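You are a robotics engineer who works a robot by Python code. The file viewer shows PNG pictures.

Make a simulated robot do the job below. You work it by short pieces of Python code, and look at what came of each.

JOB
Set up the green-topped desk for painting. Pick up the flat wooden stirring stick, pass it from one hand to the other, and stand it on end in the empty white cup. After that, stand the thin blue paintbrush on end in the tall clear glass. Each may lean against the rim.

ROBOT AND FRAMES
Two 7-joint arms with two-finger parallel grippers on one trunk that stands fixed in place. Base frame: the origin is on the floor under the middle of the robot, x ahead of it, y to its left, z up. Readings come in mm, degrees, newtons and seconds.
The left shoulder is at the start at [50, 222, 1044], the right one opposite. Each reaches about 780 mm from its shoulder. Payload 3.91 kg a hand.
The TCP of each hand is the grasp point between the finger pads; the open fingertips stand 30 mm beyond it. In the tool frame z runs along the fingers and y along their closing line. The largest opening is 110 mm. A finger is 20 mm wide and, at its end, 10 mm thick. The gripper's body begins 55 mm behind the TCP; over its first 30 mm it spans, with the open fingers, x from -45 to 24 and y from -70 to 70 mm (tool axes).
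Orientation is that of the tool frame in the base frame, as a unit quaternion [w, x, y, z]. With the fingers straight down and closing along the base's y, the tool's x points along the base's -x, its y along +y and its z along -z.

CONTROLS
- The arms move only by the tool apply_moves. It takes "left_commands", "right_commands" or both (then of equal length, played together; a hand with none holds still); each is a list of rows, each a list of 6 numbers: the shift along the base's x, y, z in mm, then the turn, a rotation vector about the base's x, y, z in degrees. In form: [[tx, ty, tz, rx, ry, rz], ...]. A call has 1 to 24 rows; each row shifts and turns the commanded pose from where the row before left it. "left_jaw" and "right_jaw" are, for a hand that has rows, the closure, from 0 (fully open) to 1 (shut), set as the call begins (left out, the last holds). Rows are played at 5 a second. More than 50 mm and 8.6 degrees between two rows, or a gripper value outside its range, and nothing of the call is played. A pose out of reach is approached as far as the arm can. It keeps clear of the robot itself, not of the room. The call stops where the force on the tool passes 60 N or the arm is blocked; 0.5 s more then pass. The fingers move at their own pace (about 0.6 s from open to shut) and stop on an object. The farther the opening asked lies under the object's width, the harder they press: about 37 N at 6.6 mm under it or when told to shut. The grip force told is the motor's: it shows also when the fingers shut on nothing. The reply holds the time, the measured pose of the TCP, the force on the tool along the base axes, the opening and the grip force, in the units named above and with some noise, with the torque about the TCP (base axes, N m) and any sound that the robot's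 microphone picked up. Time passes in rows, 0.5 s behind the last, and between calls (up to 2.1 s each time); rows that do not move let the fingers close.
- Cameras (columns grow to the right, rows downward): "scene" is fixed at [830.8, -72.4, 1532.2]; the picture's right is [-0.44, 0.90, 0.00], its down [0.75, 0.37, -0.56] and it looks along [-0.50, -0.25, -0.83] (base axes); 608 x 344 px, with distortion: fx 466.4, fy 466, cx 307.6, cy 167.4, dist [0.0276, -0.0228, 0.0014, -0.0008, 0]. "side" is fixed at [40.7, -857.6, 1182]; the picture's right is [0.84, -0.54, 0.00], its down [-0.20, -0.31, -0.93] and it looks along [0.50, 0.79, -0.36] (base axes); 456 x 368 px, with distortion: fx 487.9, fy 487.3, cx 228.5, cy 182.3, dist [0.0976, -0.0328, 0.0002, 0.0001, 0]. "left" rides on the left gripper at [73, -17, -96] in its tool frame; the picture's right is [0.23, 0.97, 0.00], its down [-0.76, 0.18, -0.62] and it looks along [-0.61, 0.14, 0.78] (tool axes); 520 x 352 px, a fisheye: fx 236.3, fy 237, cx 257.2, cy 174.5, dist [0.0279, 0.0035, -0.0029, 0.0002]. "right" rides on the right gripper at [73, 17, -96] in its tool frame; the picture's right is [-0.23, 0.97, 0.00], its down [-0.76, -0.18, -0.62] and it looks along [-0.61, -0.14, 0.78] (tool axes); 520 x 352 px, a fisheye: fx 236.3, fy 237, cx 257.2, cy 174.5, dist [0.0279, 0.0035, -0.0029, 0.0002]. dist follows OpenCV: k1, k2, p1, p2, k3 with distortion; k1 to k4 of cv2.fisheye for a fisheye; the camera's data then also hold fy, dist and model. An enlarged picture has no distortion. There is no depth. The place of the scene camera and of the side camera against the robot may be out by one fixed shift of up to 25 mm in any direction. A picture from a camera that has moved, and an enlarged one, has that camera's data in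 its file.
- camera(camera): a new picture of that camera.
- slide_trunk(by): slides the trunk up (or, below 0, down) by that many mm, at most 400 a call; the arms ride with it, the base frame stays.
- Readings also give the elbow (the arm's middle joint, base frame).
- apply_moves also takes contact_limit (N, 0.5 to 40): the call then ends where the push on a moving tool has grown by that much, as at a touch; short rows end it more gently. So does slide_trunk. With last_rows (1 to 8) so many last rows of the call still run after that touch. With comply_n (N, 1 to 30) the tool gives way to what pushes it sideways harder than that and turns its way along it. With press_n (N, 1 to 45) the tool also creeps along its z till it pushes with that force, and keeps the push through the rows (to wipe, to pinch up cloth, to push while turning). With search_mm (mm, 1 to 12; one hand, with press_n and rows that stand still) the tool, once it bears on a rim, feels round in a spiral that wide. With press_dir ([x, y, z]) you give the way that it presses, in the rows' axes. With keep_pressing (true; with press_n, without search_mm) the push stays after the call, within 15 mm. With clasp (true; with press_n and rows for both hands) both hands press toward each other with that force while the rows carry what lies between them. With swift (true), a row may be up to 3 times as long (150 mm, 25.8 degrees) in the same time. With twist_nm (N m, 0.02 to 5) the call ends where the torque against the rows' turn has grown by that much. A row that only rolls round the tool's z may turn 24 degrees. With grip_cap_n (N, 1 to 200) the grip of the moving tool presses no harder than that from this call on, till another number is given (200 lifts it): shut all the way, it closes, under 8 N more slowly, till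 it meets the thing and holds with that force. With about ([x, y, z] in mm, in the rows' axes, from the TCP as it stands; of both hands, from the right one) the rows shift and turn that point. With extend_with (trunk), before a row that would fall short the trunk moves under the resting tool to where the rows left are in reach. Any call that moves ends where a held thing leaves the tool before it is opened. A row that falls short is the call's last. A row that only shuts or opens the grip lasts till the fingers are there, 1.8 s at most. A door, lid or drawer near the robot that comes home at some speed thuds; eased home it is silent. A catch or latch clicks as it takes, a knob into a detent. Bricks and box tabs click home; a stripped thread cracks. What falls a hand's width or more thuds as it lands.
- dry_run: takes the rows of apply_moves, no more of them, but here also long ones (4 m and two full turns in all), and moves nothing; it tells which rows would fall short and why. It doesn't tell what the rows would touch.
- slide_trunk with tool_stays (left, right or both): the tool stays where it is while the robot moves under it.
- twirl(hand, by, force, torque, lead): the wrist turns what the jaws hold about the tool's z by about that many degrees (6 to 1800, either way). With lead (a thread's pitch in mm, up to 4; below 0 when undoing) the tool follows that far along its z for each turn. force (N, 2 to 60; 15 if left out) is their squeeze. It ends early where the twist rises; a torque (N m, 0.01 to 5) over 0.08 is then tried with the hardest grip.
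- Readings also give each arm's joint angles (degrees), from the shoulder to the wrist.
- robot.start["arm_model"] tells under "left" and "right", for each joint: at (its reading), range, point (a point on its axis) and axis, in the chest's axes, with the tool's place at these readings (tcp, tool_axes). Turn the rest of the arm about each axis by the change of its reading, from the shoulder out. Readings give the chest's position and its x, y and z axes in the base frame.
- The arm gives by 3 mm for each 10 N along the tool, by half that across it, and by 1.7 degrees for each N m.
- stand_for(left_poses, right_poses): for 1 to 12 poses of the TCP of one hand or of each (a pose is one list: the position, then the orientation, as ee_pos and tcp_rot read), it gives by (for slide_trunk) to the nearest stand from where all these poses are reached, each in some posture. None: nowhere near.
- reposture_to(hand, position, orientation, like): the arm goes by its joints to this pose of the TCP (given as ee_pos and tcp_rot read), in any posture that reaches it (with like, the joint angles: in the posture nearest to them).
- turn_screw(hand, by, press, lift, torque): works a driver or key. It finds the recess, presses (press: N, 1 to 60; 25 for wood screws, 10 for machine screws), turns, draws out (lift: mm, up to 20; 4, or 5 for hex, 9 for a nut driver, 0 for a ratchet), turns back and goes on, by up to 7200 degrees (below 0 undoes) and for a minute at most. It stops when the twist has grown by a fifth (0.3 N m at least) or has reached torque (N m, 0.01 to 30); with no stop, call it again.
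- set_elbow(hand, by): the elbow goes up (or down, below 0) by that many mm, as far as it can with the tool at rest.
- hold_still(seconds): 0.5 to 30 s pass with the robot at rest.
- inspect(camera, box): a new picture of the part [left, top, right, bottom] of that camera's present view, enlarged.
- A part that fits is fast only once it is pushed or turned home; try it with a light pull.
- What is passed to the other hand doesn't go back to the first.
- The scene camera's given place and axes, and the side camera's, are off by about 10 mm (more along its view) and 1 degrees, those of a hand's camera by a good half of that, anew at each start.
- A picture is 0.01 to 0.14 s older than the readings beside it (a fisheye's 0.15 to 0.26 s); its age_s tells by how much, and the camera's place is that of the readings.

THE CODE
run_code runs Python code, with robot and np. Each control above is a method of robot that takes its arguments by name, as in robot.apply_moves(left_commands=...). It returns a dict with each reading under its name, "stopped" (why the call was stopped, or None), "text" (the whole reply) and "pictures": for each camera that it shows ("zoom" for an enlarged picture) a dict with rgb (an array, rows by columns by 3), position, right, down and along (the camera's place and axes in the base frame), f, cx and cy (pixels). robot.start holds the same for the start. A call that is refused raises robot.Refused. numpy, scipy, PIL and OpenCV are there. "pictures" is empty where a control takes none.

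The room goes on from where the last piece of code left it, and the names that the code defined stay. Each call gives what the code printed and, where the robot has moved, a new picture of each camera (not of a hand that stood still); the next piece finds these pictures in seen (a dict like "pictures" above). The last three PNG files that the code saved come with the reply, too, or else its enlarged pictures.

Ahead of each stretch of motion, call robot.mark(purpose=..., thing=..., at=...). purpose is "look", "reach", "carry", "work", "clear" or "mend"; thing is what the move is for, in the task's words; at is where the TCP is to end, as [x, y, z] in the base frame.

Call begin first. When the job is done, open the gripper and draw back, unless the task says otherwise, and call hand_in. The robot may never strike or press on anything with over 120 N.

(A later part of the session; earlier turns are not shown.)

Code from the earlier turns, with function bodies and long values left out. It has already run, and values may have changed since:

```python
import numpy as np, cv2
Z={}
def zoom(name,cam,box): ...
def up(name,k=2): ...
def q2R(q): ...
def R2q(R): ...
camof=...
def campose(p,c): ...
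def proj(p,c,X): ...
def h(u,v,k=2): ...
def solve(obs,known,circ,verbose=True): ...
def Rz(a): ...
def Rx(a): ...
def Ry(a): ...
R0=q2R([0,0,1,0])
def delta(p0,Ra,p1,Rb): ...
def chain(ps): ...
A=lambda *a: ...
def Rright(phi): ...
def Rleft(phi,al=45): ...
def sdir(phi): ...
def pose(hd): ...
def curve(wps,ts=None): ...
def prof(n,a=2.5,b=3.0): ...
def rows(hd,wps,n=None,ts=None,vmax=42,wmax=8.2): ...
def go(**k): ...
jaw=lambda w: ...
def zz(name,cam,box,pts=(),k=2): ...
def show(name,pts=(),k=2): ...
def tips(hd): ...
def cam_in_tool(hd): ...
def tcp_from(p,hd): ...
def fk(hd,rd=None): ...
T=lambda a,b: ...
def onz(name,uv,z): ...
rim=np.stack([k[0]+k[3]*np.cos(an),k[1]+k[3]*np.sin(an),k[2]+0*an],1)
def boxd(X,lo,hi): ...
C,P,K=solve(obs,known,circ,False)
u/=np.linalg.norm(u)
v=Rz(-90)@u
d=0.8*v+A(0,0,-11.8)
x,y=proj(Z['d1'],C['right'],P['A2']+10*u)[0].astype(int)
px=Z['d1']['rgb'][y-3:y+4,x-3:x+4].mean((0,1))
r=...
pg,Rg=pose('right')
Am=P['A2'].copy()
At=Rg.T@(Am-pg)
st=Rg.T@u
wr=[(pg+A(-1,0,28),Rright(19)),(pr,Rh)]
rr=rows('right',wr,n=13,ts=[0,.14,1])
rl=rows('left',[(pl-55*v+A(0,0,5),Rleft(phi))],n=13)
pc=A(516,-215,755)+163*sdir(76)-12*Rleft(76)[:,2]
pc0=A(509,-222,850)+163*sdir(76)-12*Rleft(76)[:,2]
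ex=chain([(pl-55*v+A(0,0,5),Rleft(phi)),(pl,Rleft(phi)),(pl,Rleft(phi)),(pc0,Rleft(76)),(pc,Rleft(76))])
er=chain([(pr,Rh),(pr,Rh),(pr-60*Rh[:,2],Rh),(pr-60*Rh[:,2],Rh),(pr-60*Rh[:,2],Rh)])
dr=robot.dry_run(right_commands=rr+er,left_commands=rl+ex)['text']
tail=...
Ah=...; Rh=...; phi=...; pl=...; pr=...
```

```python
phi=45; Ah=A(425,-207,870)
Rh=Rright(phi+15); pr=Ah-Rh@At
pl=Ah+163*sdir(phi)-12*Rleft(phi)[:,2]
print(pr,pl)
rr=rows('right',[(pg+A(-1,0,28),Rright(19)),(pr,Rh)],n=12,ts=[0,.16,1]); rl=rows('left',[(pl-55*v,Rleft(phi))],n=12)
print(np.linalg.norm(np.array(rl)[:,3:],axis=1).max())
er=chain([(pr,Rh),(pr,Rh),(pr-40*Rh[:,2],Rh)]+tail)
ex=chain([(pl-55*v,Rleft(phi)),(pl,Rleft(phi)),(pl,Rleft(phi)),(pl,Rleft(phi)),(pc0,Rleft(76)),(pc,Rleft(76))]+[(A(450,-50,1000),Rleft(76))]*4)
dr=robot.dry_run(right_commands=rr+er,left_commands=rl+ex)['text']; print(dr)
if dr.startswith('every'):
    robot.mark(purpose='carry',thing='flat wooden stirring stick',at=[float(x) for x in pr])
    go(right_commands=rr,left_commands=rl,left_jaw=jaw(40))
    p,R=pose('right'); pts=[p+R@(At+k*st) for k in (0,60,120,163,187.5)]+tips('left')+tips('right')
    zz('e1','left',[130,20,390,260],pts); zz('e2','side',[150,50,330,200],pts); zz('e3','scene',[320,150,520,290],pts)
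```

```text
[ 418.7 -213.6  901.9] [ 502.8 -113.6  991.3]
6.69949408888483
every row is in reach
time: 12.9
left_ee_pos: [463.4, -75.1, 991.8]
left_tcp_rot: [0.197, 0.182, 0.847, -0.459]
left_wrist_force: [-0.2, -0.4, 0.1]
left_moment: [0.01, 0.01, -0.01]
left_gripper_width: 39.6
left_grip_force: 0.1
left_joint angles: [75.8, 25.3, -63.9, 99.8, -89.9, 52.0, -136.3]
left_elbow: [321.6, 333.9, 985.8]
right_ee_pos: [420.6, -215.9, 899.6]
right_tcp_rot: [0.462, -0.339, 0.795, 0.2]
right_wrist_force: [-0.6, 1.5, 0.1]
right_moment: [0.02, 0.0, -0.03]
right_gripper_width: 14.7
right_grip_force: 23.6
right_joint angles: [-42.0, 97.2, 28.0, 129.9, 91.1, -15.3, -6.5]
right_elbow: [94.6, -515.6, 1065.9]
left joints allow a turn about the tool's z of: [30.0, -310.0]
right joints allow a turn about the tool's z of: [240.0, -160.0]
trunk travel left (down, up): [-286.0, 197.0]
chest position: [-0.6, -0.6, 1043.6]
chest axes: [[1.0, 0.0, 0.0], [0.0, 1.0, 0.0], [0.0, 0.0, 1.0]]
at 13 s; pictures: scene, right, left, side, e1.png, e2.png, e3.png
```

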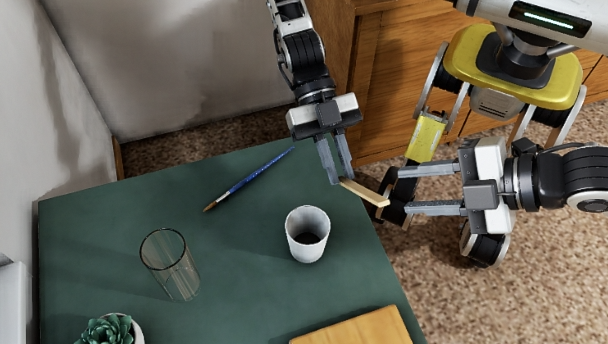

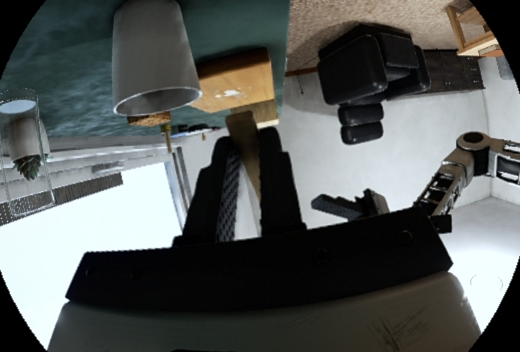

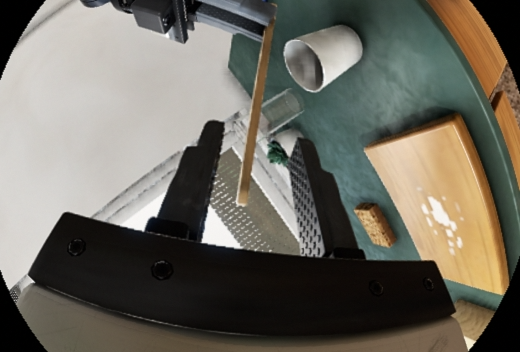

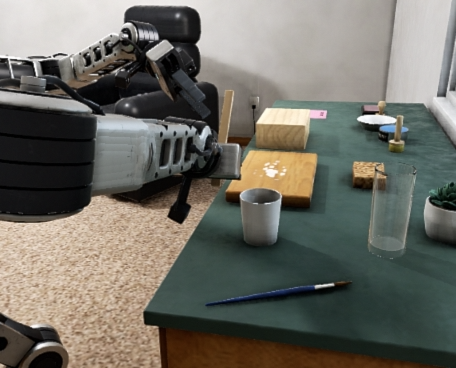

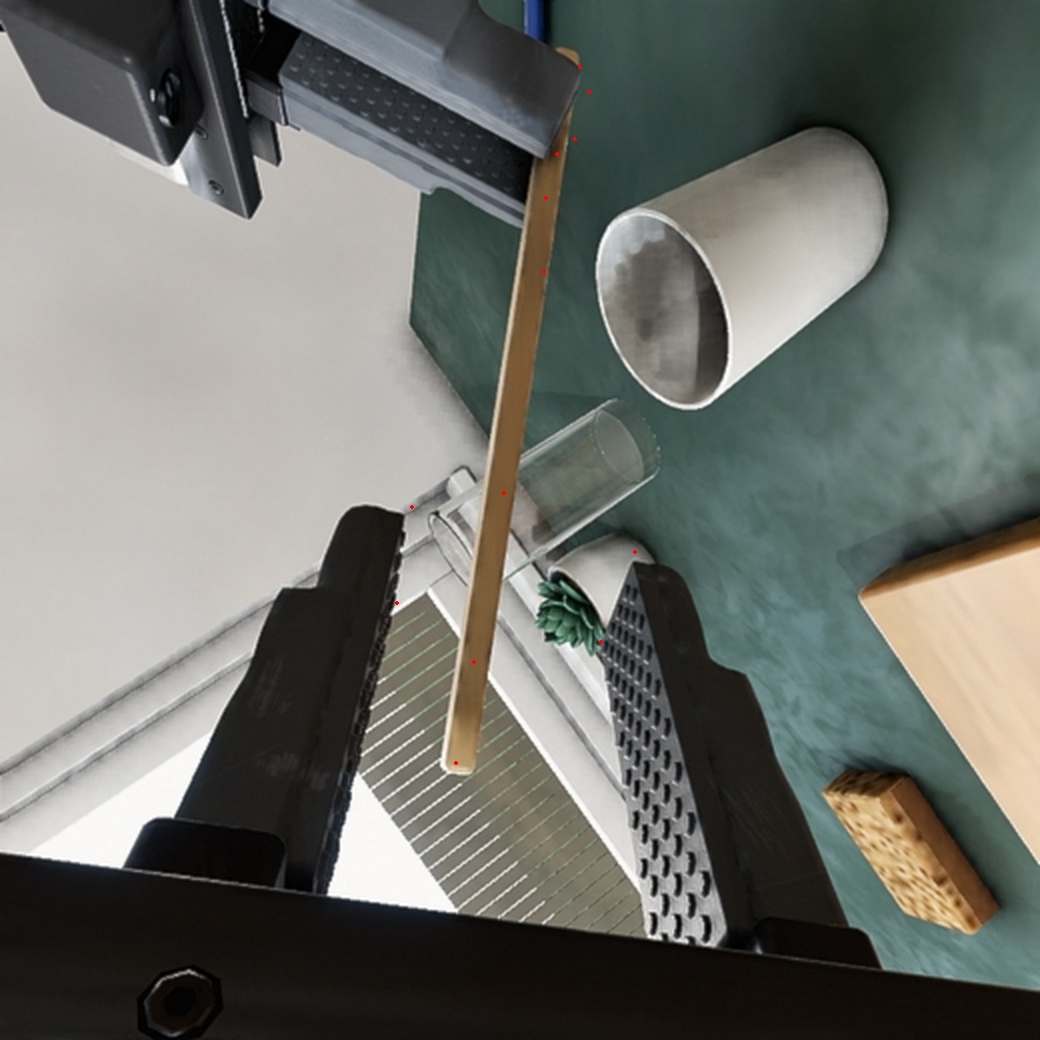

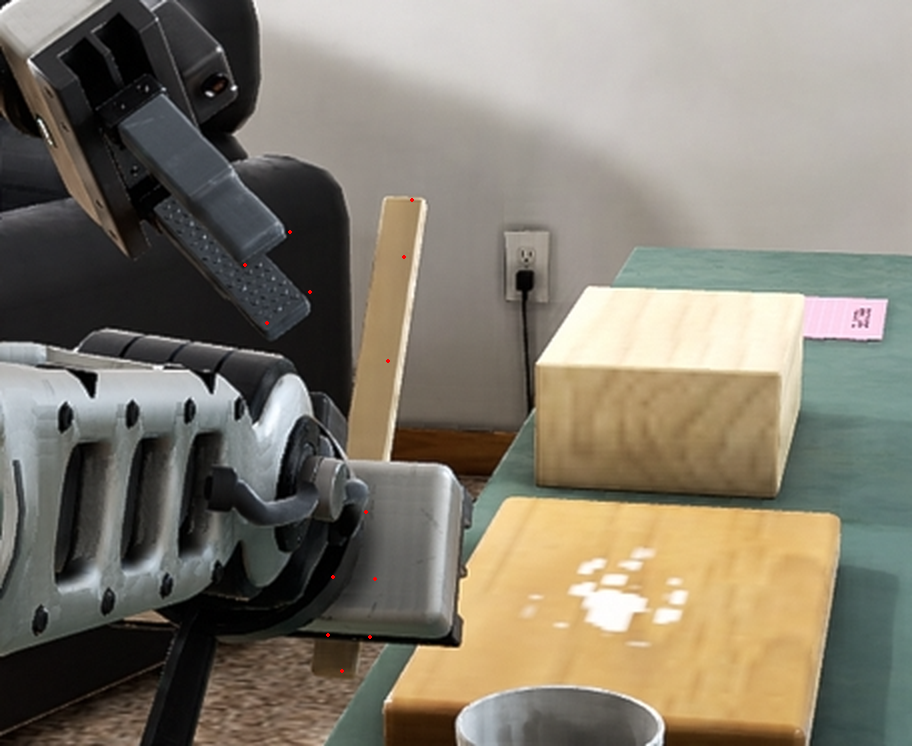

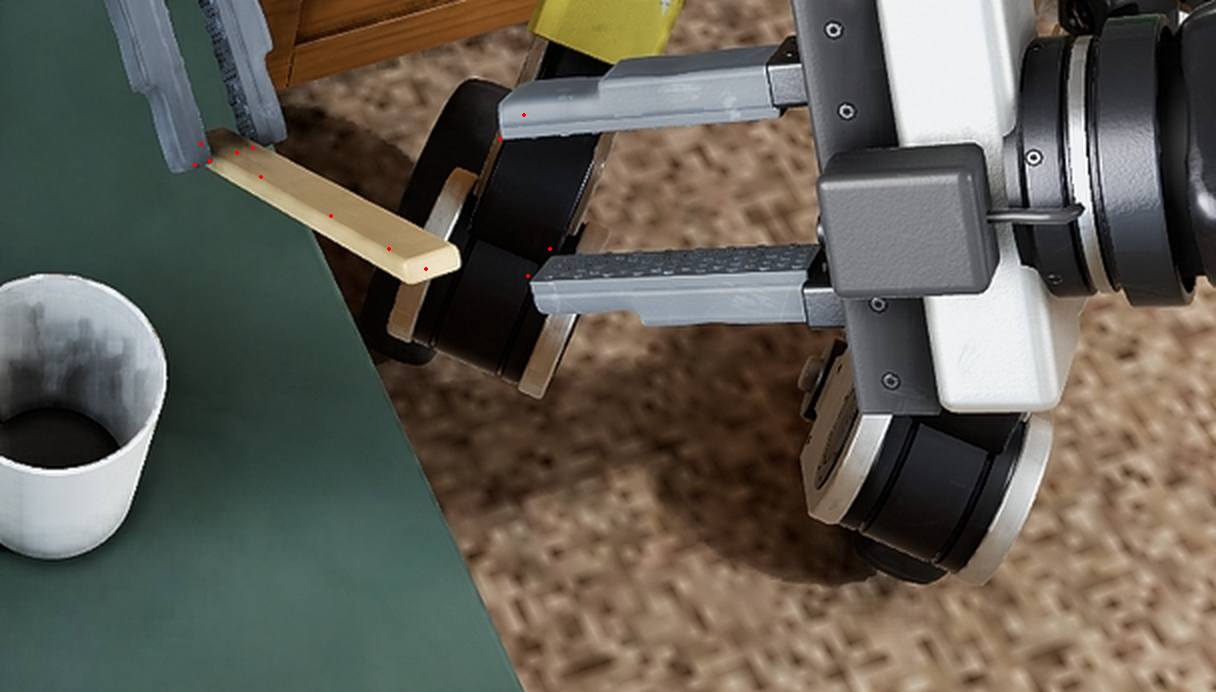

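```python
def ray(name,uv):
    p=Z[name]; o,R=campose(p,C[camof[name]]); d=R@A((uv[0]-p['cx'])/p['f'],(uv[1]-p['cy'])/p['f'],1); return o,d/np.linalg.norm(d)
def tri(l):
    M=np.zeros((3,3)); b=np.zeros(3); rs=[ray(n,h(*uv)) for n,uv in l]
    for o,d in rs: Q=np.eye(3)-np.outer(d,d); M+=Q; b+=Q@o
    X=np.linalg.solve(M,b); return X,np.array([np.linalg.norm(np.cross(X-o,d)) for o,d in rs])
Bc,e=tri([('e1',(459,765)),('e2',(405,201)),('e3',(433,266))]); print(Bc,e)
p,R=pose('right'); print('pred',p+R@(At+187.5*st))
pL,RL=pose('left'); pLc,RLc=tcp_from(Z['e1'],'left'); print(pL,pLc,fk('left')[0])
print('in left tool',RL.T@(Bc-pL),RLc.T@(Bc-pLc))
t1,e=tri([('e1',(601,650)),('e2',(311,303)),('e3',(531,281))]); print(RL.T@(t1-pL),e)
t2,e=tri([('e1',(638,561)),('e2',(268,334)),('e3',(552,256))]); print(RL.T@(t2-pL),e)
t3,e=tri([('e1',(389,610)),('e2',(287,237)),('e3',(503,139))]); print(RL.T@(t3-pL),e)
```

```text
[ 516.1 -113.  1001.8] [0.6 0.4 0.6]
pred [ 517.8 -114.7 1002. ]
[463.4 -75.1 991.8] [463.6 -74.9 992.9] [463.9 -74.9 991.6]
in left tool [-54.9  -0.7  35.9] [-54.1   0.1  36.7]
[-9.8 21.7 30.5] [2.5 2.8 1. ]
[10.2 22.  30.7] [2.2 2.3 0.7]
[ -9.6 -19.9  29.4] [2.  1.8 0.3]
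at 13 s; pictures: none, as the robot has not moved
```

```python
tl=pL+55.5*v-0.5*RL[:,1]
robot.mark(purpose='reach',thing='flat wooden stirring stick',at=[float(x) for x in tl])
r=go(left_commands=rows('left',[(tl,RL)],n=5))
zz('f1','left',[170,60,340,240]); 
if r['stopped'] is None and np.linalg.norm(r['left_wrist_force'])<3 and r['right_gripper_width']>10:
    go(left_commands=[[0]*6],left_jaw=1.0,grip_cap_n=25)
zz('f2','left',[130,0,390,240]); zz('f3','side',[170,50,310,200])
```

```text
time: 14.4
left_ee_pos: [504.1, -113.9, 991.8]
left_tcp_rot: [0.196, 0.182, 0.847, -0.459]
left_wrist_force: [0.1, -0.8, -0.1]
left_moment: [0.0, 0.02, -0.02]
left_gripper_width: 39.6
left_grip_force: 0.1
left_joint angles: [77.8, 15.4, -64.6, 85.0, -88.5, 52.3, -142.8]
left_elbow: [337.3, 284.0, 989.2]
right_ee_pos: [420.7, -215.9, 899.7]
right_tcp_rot: [0.462, -0.339, 0.795, 0.2]
right_wrist_force: [-0.4, -0.1, -0.6]
right_moment: [0.0, 0.03, 0.0]
right_gripper_width: 14.7
right_grip_force: 23.2
right_joint angles: [-42.0, 97.3, 28.1, 129.9, 91.0, -15.4, -6.4]
right_elbow: [96.2, -516.1, 1065.5]
left joints allow a turn about the tool's z of: [20.0, -360.0]
trunk travel left (down, up): [-286.0, 197.0]
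chest position: [-0.6, -0.6, 1043.6]
chest axes: [[1.0, 0.0, 0.0], [0.0, 1.0, 0.0], [0.0, 0.0, 1.0]]
time: 15.9
left_ee_pos: [504.4, -114.1, 991.9]
left_tcp_rot: [0.198, 0.182, 0.847, -0.459]
left_wrist_force: [-1.5, 0.8, -0.1]
left_mean force: [-0.1, -0.13, -0.07]
left_moment: [0.02, -0.01, 0.03]
left_gripper_width: 6.3
left_grip_force: 33.9
left_joint angles: [77.8, 15.4, -64.6, 85.0, -88.5, 52.3, -142.8]
left_elbow: [337.3, 284.0, 989.2]
right_ee_pos: [420.7, -216.0, 899.6]
right_tcp_rot: [0.46, -0.34, 0.795, 0.2]
right_wrist_force: [0.1, -0.5, -0.3]
right_mean force: [-0.19, 0.04, -0.21]
right_moment: [0.0, 0.01, 0.01]
right_gripper_width: 14.7
right_grip_force: 23.9
right_joint angles: [-42.0, 97.3, 28.1, 129.9, 91.0, -15.4, -6.4]
right_elbow: [96.2, -516.1, 1065.5]
left joints allow a turn about the tool's z of: [20.0, -360.0]
trunk travel left (down, up): [-286.0, 197.0]
chest position: [-0.6, -0.6, 1043.6]
chest axes: [[1.0, 0.0, 0.0], [0.0, 1.0, 0.0], [0.0, 0.0, 1.0]]
at 16 s; pictures: scene, left, side, f1.png, f2.png, f3.png
```

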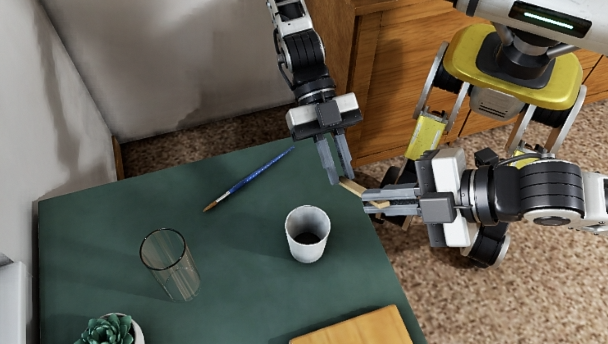

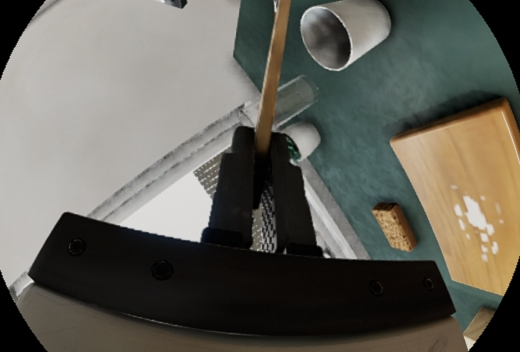

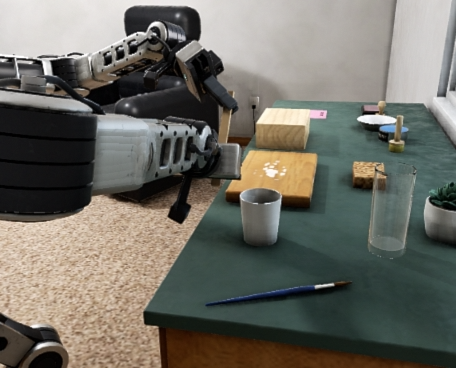

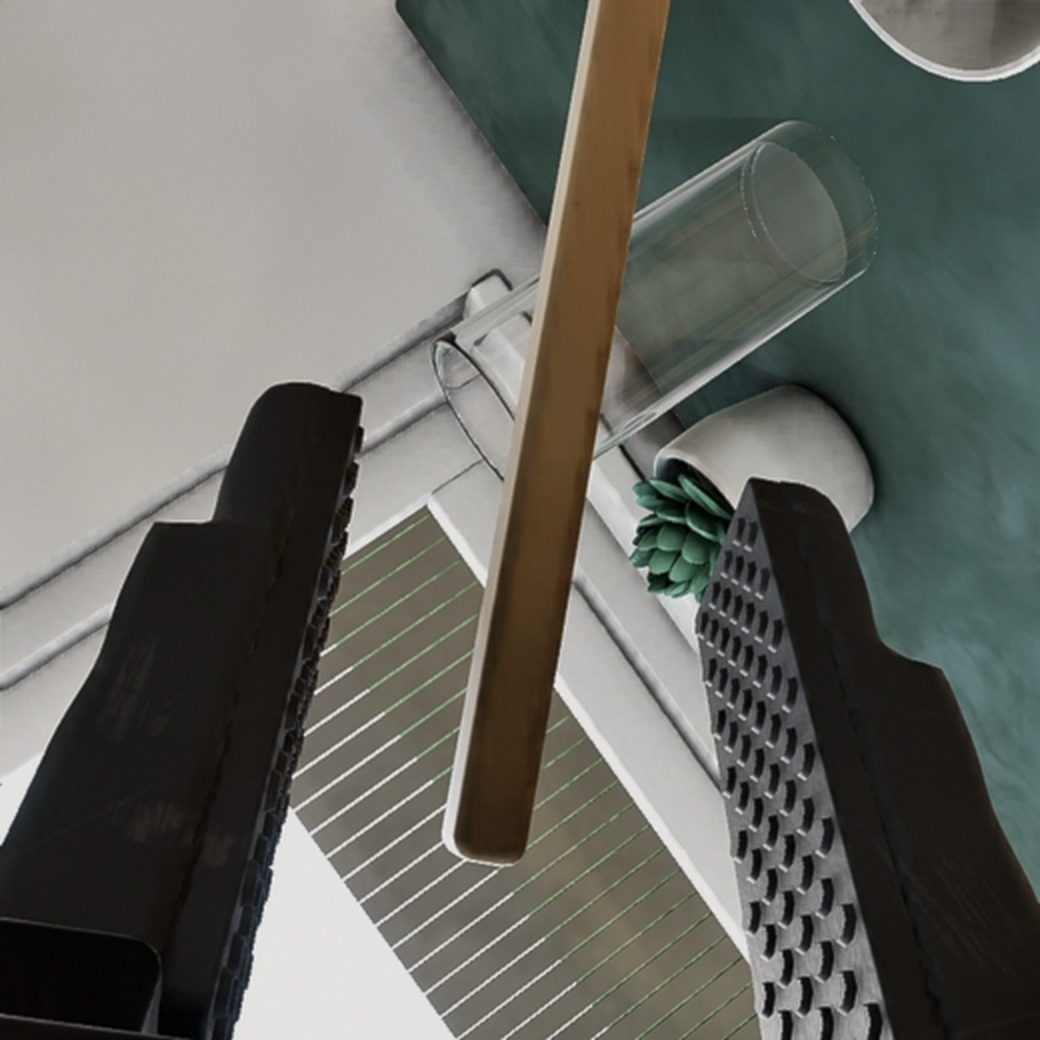

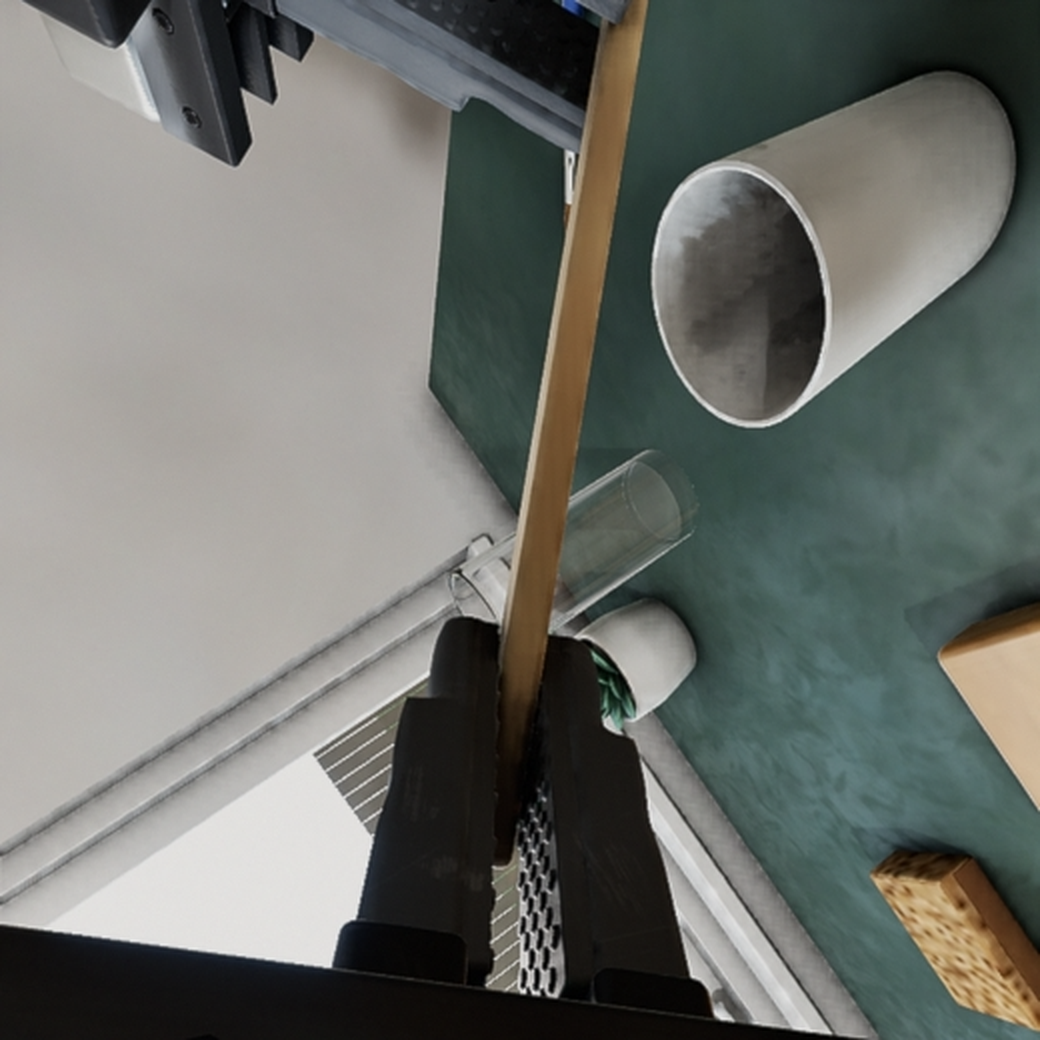

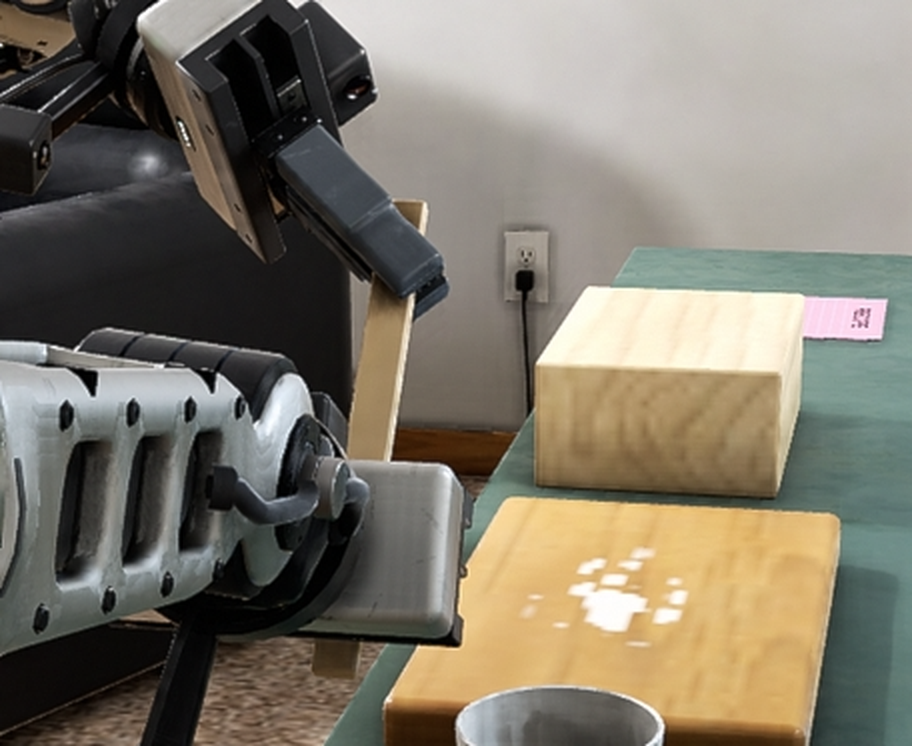

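```python
pL,RL=pose('left'); p,R=pose('right')
sL=A(-1,0,-1)/np.sqrt(2); BL=RL.T@(Bc-pL); print(BL,RL.T@R@st*100); BL[1]=0; AL=BL-187.5*sL
tr=p-42*R[:,2]
robot.mark(purpose='clear',thing='flat wooden stirring stick',at=[float(x) for x in tr])
r=go(right_commands=[[0]*6]*2+rows('right',[(tr,R)],n=4),right_jaw=jaw(40))
cup=K['cup']; ph=77
Rc=Rleft(ph); foot=A(cup[0],cup[1],852)+6*u; t0=foot-Rc@AL
rl=rows('left',[(t0,Rc)],n=9)
c=curve([pose('left'),(t0,Rc)]); print(np.array([c(t)[0]+c(t)[1]@AL for t in np.linspace(0,1,6)]))
if r['stopped'] is None and r['left_gripper_width']>4:
    dr=robot.dry_run(left_commands=rl+[[0,0,-100,0,0,0]])['text']; print(dr)
    if dr.startswith('every'):
        robot.mark(purpose='carry',thing='flat wooden stirring stick',at=[float(x) for x in t0+A(0,0,-97)])
        go(left_commands=rl)
p,R=pose('left'); pts=[p+R@(AL+k*sL) for k in (0,60,120,187.5)]+list(rim[::30])
zz('g1','left',[180,0,380,150],pts); zz('g2','side',[190,80,340,255],pts); zz('g3','scene',[250,160,410,275],pts)
```

```text
[-14.8  -0.6  -3.9] [-70.9  -0.6 -70.5]
time: 17.8
left_ee_pos: [504.4, -114.1, 991.8]
left_tcp_rot: [0.198, 0.182, 0.847, -0.459]
left_wrist_force: [0.0, -0.2, 0.2]
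left_moment: [0.02, -0.01, -0.02]
left_gripper_width: 6.3
left_grip_force: 34.0
left_joint angles: [77.8, 15.4, -64.6, 85.0, -88.6, 52.3, -142.8]
left_elbow: [337.3, 284.0, 989.2]
right_ee_pos: [395.1, -240.0, 920.6]
right_tcp_rot: [0.461, -0.34, 0.795, 0.2]
right_wrist_force: [-0.3, 0.6, -0.4]
right_moment: [0.0, -0.01, -0.01]
right_gripper_width: 40.0
right_grip_force: 0.1
right_joint angles: [-36.1, 79.9, 33.7, 132.9, 97.1, -34.4, -17.0]
right_elbow: [40.5, -516.5, 1000.9]
right joints allow a turn about the tool's z of: [190.0, -150.0]
trunk travel left (down, up): [-286.0, 197.0]
chest position: [-0.6, -0.6, 1043.6]
chest axes: [[1.0, 0.0, 0.0], [0.0, 1.0, 0.0], [0.0, 0.0, 1.0]]
[[ 425.3 -208.5  868.3]
 [ 441.3 -211.9  861.4]
 [ 458.2 -214.4  856.2]
 [ 475.8 -216.   852.8]
 [ 494.2 -217.   851.4]
 [ 513.  -217.5  852. ]]
every row is in reach
time: 20.1
left_ee_pos: [534.8, -183.3, 1020.8]
left_tcp_rot: [0.311, 0.303, 0.868, -0.24]
left_wrist_force: [-0.6, 0.5, -0.4]
left_moment: [-0.02, 0.02, -0.02]
left_gripper_width: 6.3
left_grip_force: 33.9
left_joint angles: [95.2, -3.3, -75.2, 65.7, -101.7, 60.1, -147.6]
left_elbow: [342.7, 184.9, 1073.6]
right_ee_pos: [395.3, -240.1, 920.3]
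right_tcp_rot: [0.461, -0.34, 0.795, 0.2]
right_wrist_force: [0.7, 0.0, -0.2]
right_moment: [-0.01, -0.01, 0.04]
right_gripper_width: 40.0
right_grip_force: 0.1
right_joint angles: [-36.1, 80.0, 33.6, 132.9, 97.1, -34.3, -17.0]
right_elbow: [37.2, -514.9, 1001.6]
left joints allow a turn about the tool's z of: [20.0, -340.0]
trunk travel left (down, up): [-286.0, 197.0]
chest position: [-0.6, -0.6, 1043.6]
chest axes: [[1.0, 0.0, 0.0], [0.0, 1.0, 0.0], [0.0, 0.0, 1.0]]
at 20 s; pictures: scene, right, left, side, g1.png, g2.png, g3.png
```

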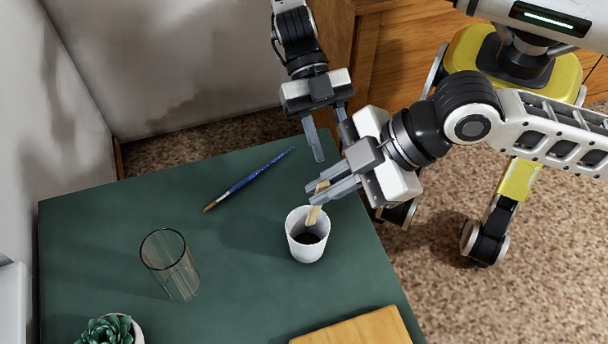

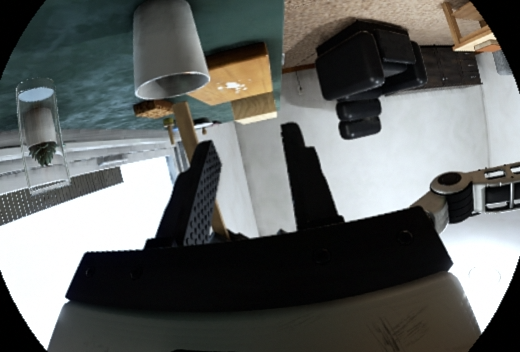

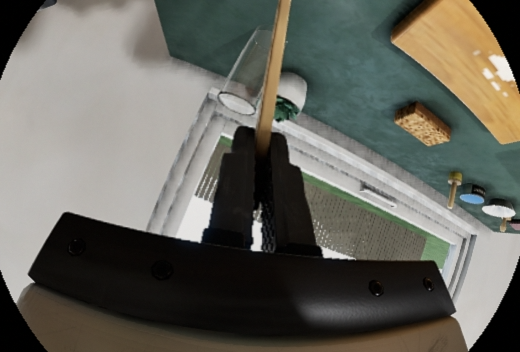

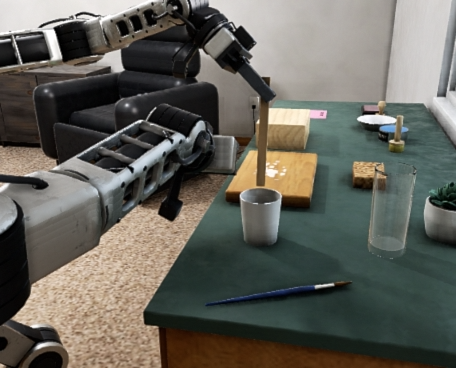

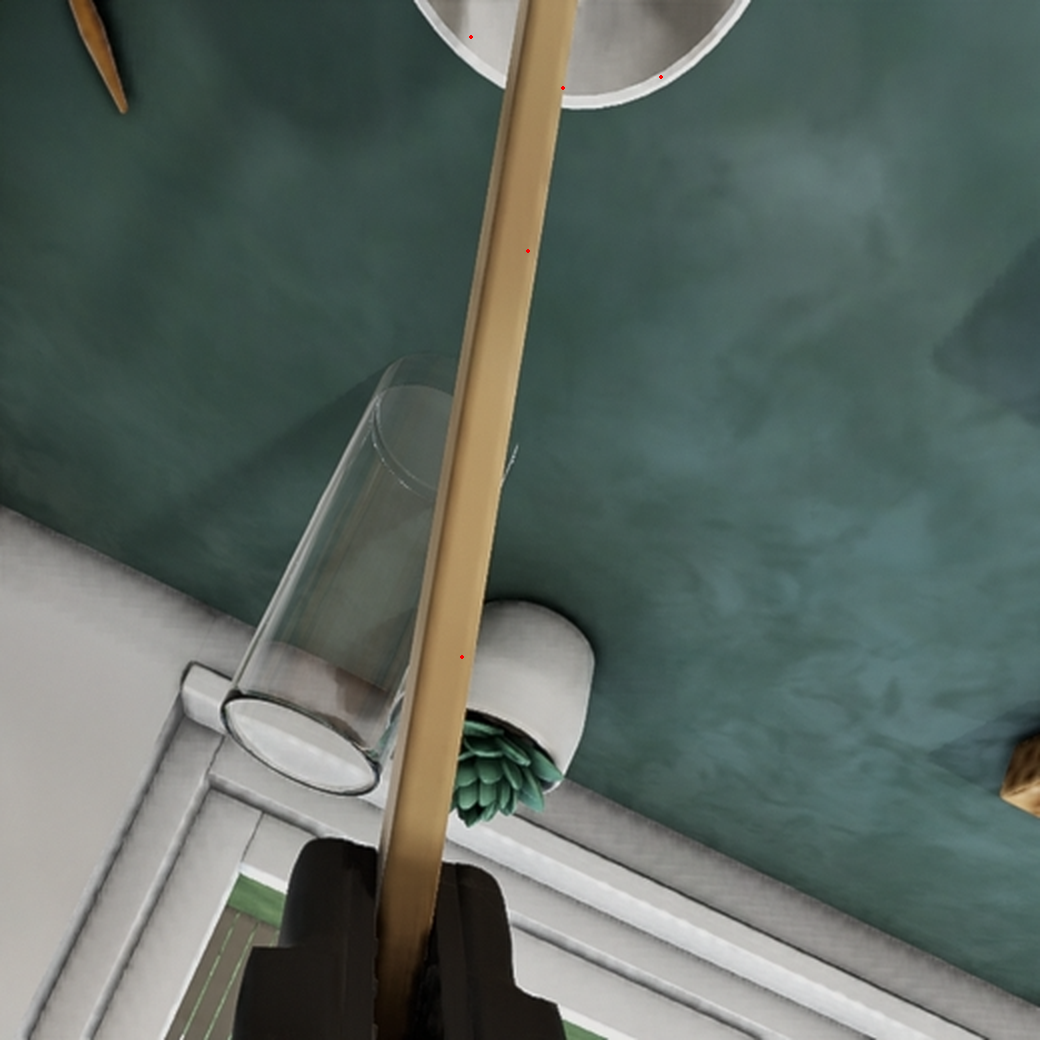

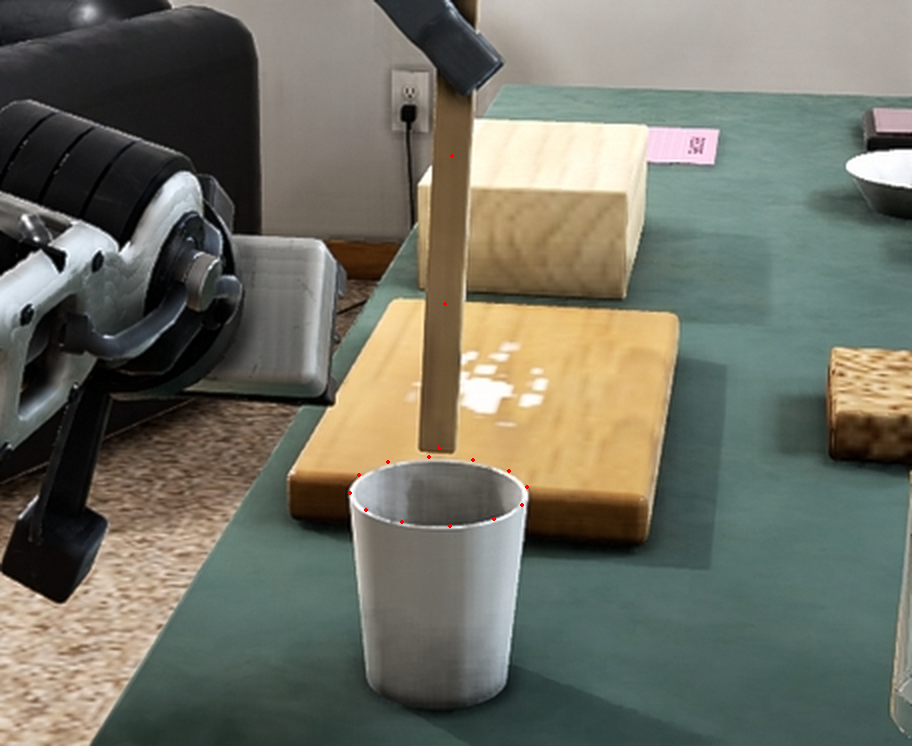

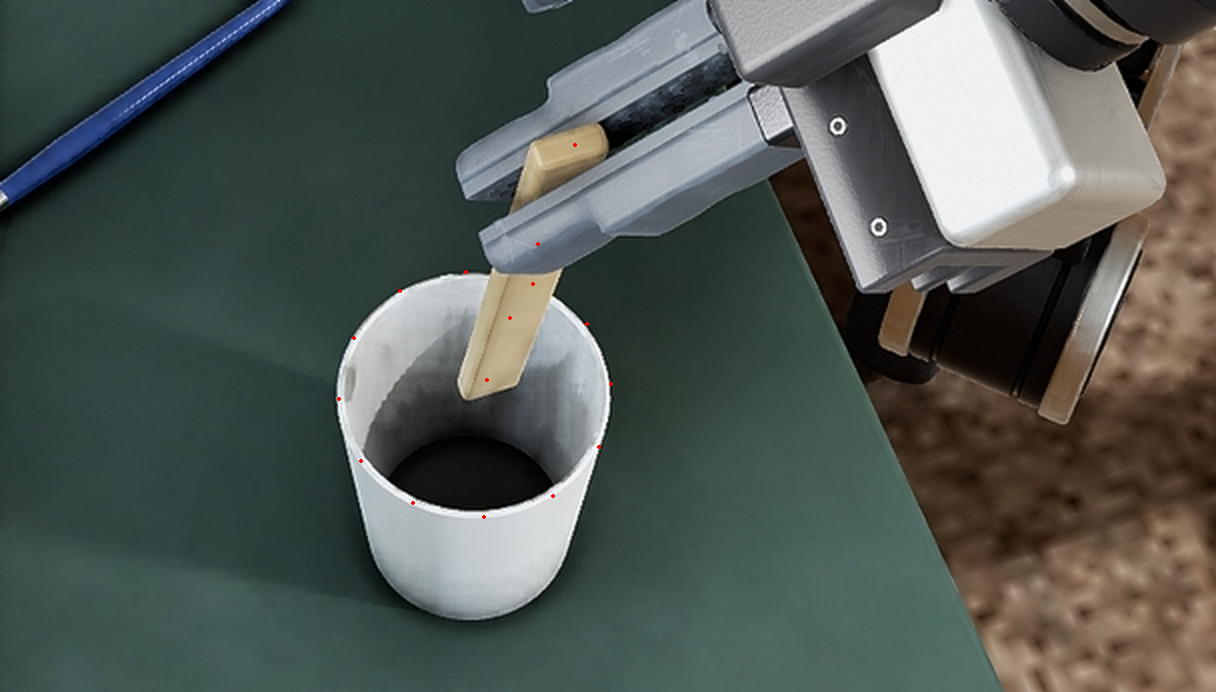

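```python
for z in (750,753,756,760,765):
    print(z,np.linalg.norm(onz('g3',h(470,436),z)[:2]-cup[:2]),np.linalg.norm(onz('g3',h(472,619),z)[:2]-cup[:2]))
p,R=pose('left'); f=p+R@AL; print(f,(f[:2]-cup[:2])@u[:2],(f[:2]-cup[:2])@v[:2])
ft=A(cup[0],cup[1],768)+8*u
r=go(left_commands=rows('left',[(ft-R@AL,R)],n=6))
if r['stopped'] is None and abs(r['left_wrist_force'][2])<2:
    r=go(left_commands=[[0,0,-2.5,0,0,0]]*7,contact_limit=1.5)
print(r['stopped'])
p,R=pose('left'); print(p+R@AL); pts=[p+R@(AL+k*sL) for k in (0,60,120,187.5)]
zz('h1','right',[110,0,250,150],pts); zz('h2','side',[190,110,320,255],pts); zz('h3','scene',[250,180,400,275],pts)
```

```text
750 27.792474829945878 30.573398034633883
753 26.324472956477617 31.81126218924695
756 24.856547985824918 33.04930901621255
760 22.899459879555284 34.700288481311794
765 20.453400064791715 36.764360972289126
[ 512.2 -216.8  851.1] 5.984185708065958 -1.072342805994809
time: 21.7
left_ee_pos: [536.1, -183.2, 937.8]
left_tcp_rot: [0.311, 0.303, 0.868, -0.241]
left_wrist_force: [-1.0, 0.6, -0.7]
left_moment: [0.01, -0.01, 0.03]
left_gripper_width: 6.3
left_grip_force: 33.9
left_joint angles: [87.3, -1.6, -81.0, 69.5, -108.1, 52.5, -144.7]
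left_elbow: [348.9, 193.3, 1033.2]
right_ee_pos: [395.3, -240.1, 920.3]
right_tcp_rot: [0.461, -0.34, 0.795, 0.2]
right_wrist_force: [-0.4, -0.4, -0.2]
right_moment: [-0.01, 0.02, -0.01]
right_gripper_width: 40.0
right_grip_force: 0.1
right_joint angles: [-36.1, 80.0, 33.6, 132.9, 97.1, -34.3, -17.0]
right_elbow: [37.2, -514.9, 1001.6]
left joints allow a turn about the tool's z of: [30.0, -300.0]
trunk travel left (down, up): [-286.0, 197.0]
chest position: [-0.6, -0.6, 1043.6]
chest axes: [[1.0, 0.0, -0.0001], [0.0, 1.0, 0.0], [0.0001, 0.0, 1.0]]
time: 23.7
left_ee_pos: [536.1, -183.1, 924.0]
left_tcp_rot: [0.311, 0.303, 0.868, -0.241]
left_wrist_force: [0.4, 0.5, 0.3]
left_moment: [-0.03, 0.01, -0.01]
left_gripper_width: 6.3
left_grip_force: 34.2
left_joint angles: [86.0, -1.5, -81.8, 69.5, -109.0, 51.3, -144.5]
left_elbow: [347.0, 193.9, 1023.3]
right_ee_pos: [395.2, -240.0, 920.3]
right_tcp_rot: [0.461, -0.34, 0.795, 0.2]
right_wrist_force: [-0.4, -0.3, 0.1]
right_moment: [0.02, 0.0, 0.0]
right_gripper_width: 40.0
right_grip_force: 0.1
right_joint angles: [-36.1, 80.0, 33.6, 132.9, 97.1, -34.3, -17.0]
right_elbow: [37.2, -514.9, 1001.6]
left joints allow a turn about the tool's z of: [30.0, -290.0]
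trunk travel left (down, up): [-286.0, 197.0]
chest position: [-0.7, -0.6, 1043.6]
chest axes: [[1.0, 0.0, 0.0001], [0.0, 1.0, 0.0], [-0.0001, 0.0, 1.0]]
stopped in row 7 (left hand): the force on the tool changed by as much as was asked; the commanded pose now lies on the row's line, as far along as the tool got
stopped in row 7 (left hand): the force on the tool changed by as much as was asked; the commanded pose now lies on the row's line, as far along as the tool got
[ 513.4 -216.9  754.4]
at 24 s; pictures: scene, left, side, h1.png, h2.png, h3.png
```

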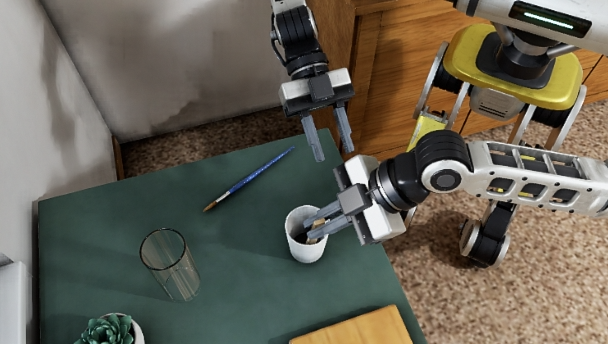

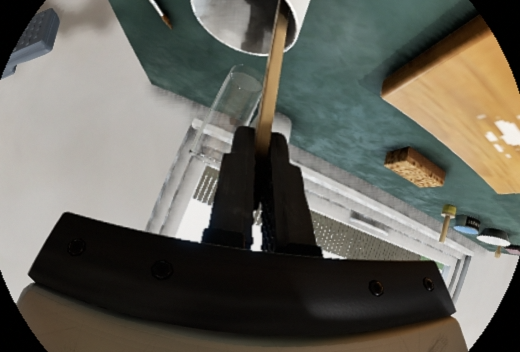

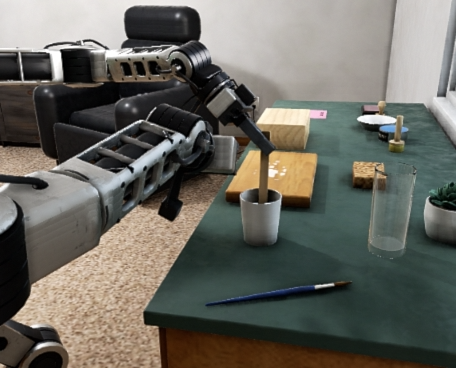

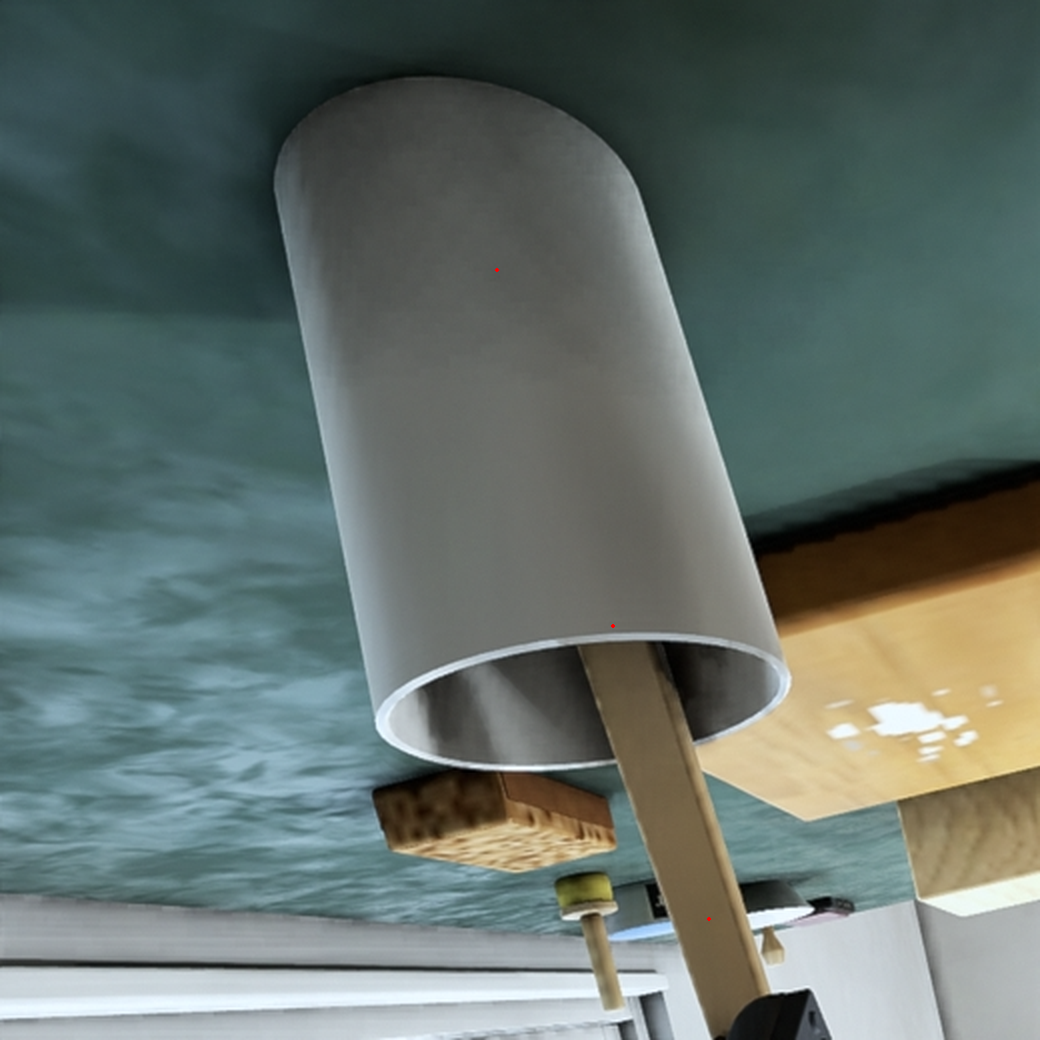

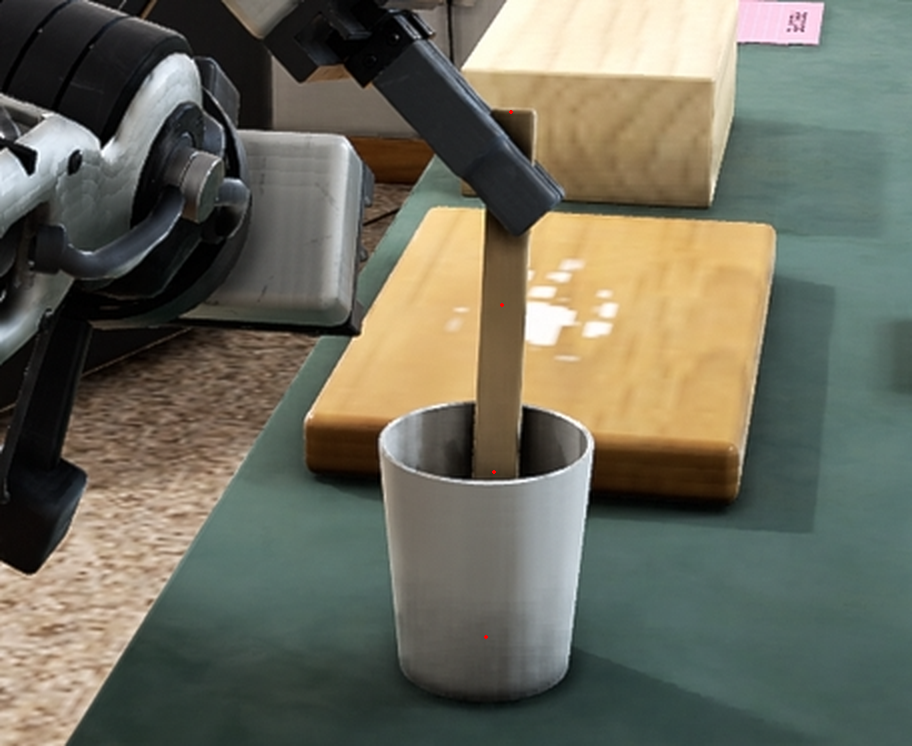

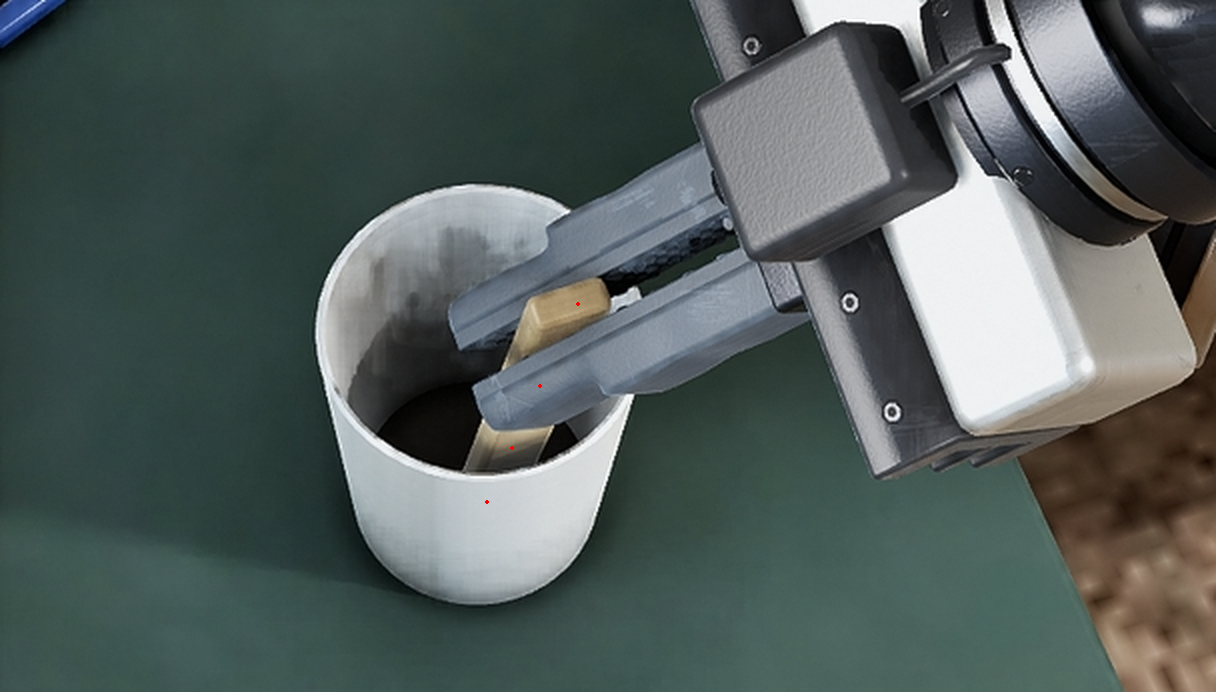

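```python
p,R=pose('left'); te=A(455,-55,1015)
rl=[[0]*6]*3+rows('left',[(p-48*R[:,2],R),(te,R)],n=8,ts=[0,.36,1])
dr=robot.dry_run(left_commands=rl)['text']; print(dr,np.array(rl))
if dr.startswith('every'):
    robot.mark(purpose='clear',thing='flat wooden stirring stick',at=[float(x) for x in te])
    go(left_commands=rl,left_jaw=jaw(46))
pts=[P[k] for k in 'HFGT']
zz('i1','side',[190,130,360,320],pts); zz('i2','scene',[190,130,380,275],pts)
```

```text
every row is in reach [[  0.    0.    0.    0.    0.    0. ]
 [  0.    0.    0.    0.    0.    0. ]
 [  0.    0.    0.    0.    0.    0. ]
 [ -2.1   3.2   5.    0.    0.    0. ]
 [ -5.9   9.1  11.5   0.    0.    0. ]
 [-10.7  16.6  16.4   0.    0.    0. ]
 [-13.4  21.1  16.3   0.    0.    0. ]
 [-16.5  26.3  16.2   0.    0.    0. ]
 [-16.7  26.7  13.9   0.    0.    0. ]
 [-11.3  18.1   8.5   0.    0.    0. ]
 [ -4.4   7.1   3.2   0.    0.    0. ]]
time: 26.5
left_ee_pos: [454.1, -54.0, 1015.8]
left_tcp_rot: [0.312, 0.303, 0.868, -0.239]
left_wrist_force: [0.7, -0.6, -0.3]
left_moment: [-0.01, 0.0, 0.0]
left_gripper_width: 46.1
left_grip_force: 0.2
left_joint angles: [93.9, 25.3, -74.3, 106.6, -102.3, 63.9, -133.4]
left_elbow: [323.1, 331.7, 1066.7]
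right_ee_pos: [395.3, -240.0, 920.3]
right_tcp_rot: [0.461, -0.34, 0.795, 0.2]
right_wrist_force: [0.8, -0.1, -0.2]
right_moment: [0.02, 0.0, 0.0]
right_gripper_width: 40.0
right_grip_force: 0.0
right_joint angles: [-36.1, 80.0, 33.6, 132.9, 97.1, -34.3, -17.0]
right_elbow: [37.2, -514.9, 1001.6]
left joints allow a turn about the tool's z of: [40.0, -340.0]
trunk travel left (down, up): [-286.0, 197.0]
chest position: [-0.6, -0.6, 1043.6]
chest axes: [[1.0, 0.0, 0.0], [0.0, 1.0, 0.0], [0.0, 0.0, 1.0]]
at 27 s; pictures: scene, left, side, i1.png, i2.png
```

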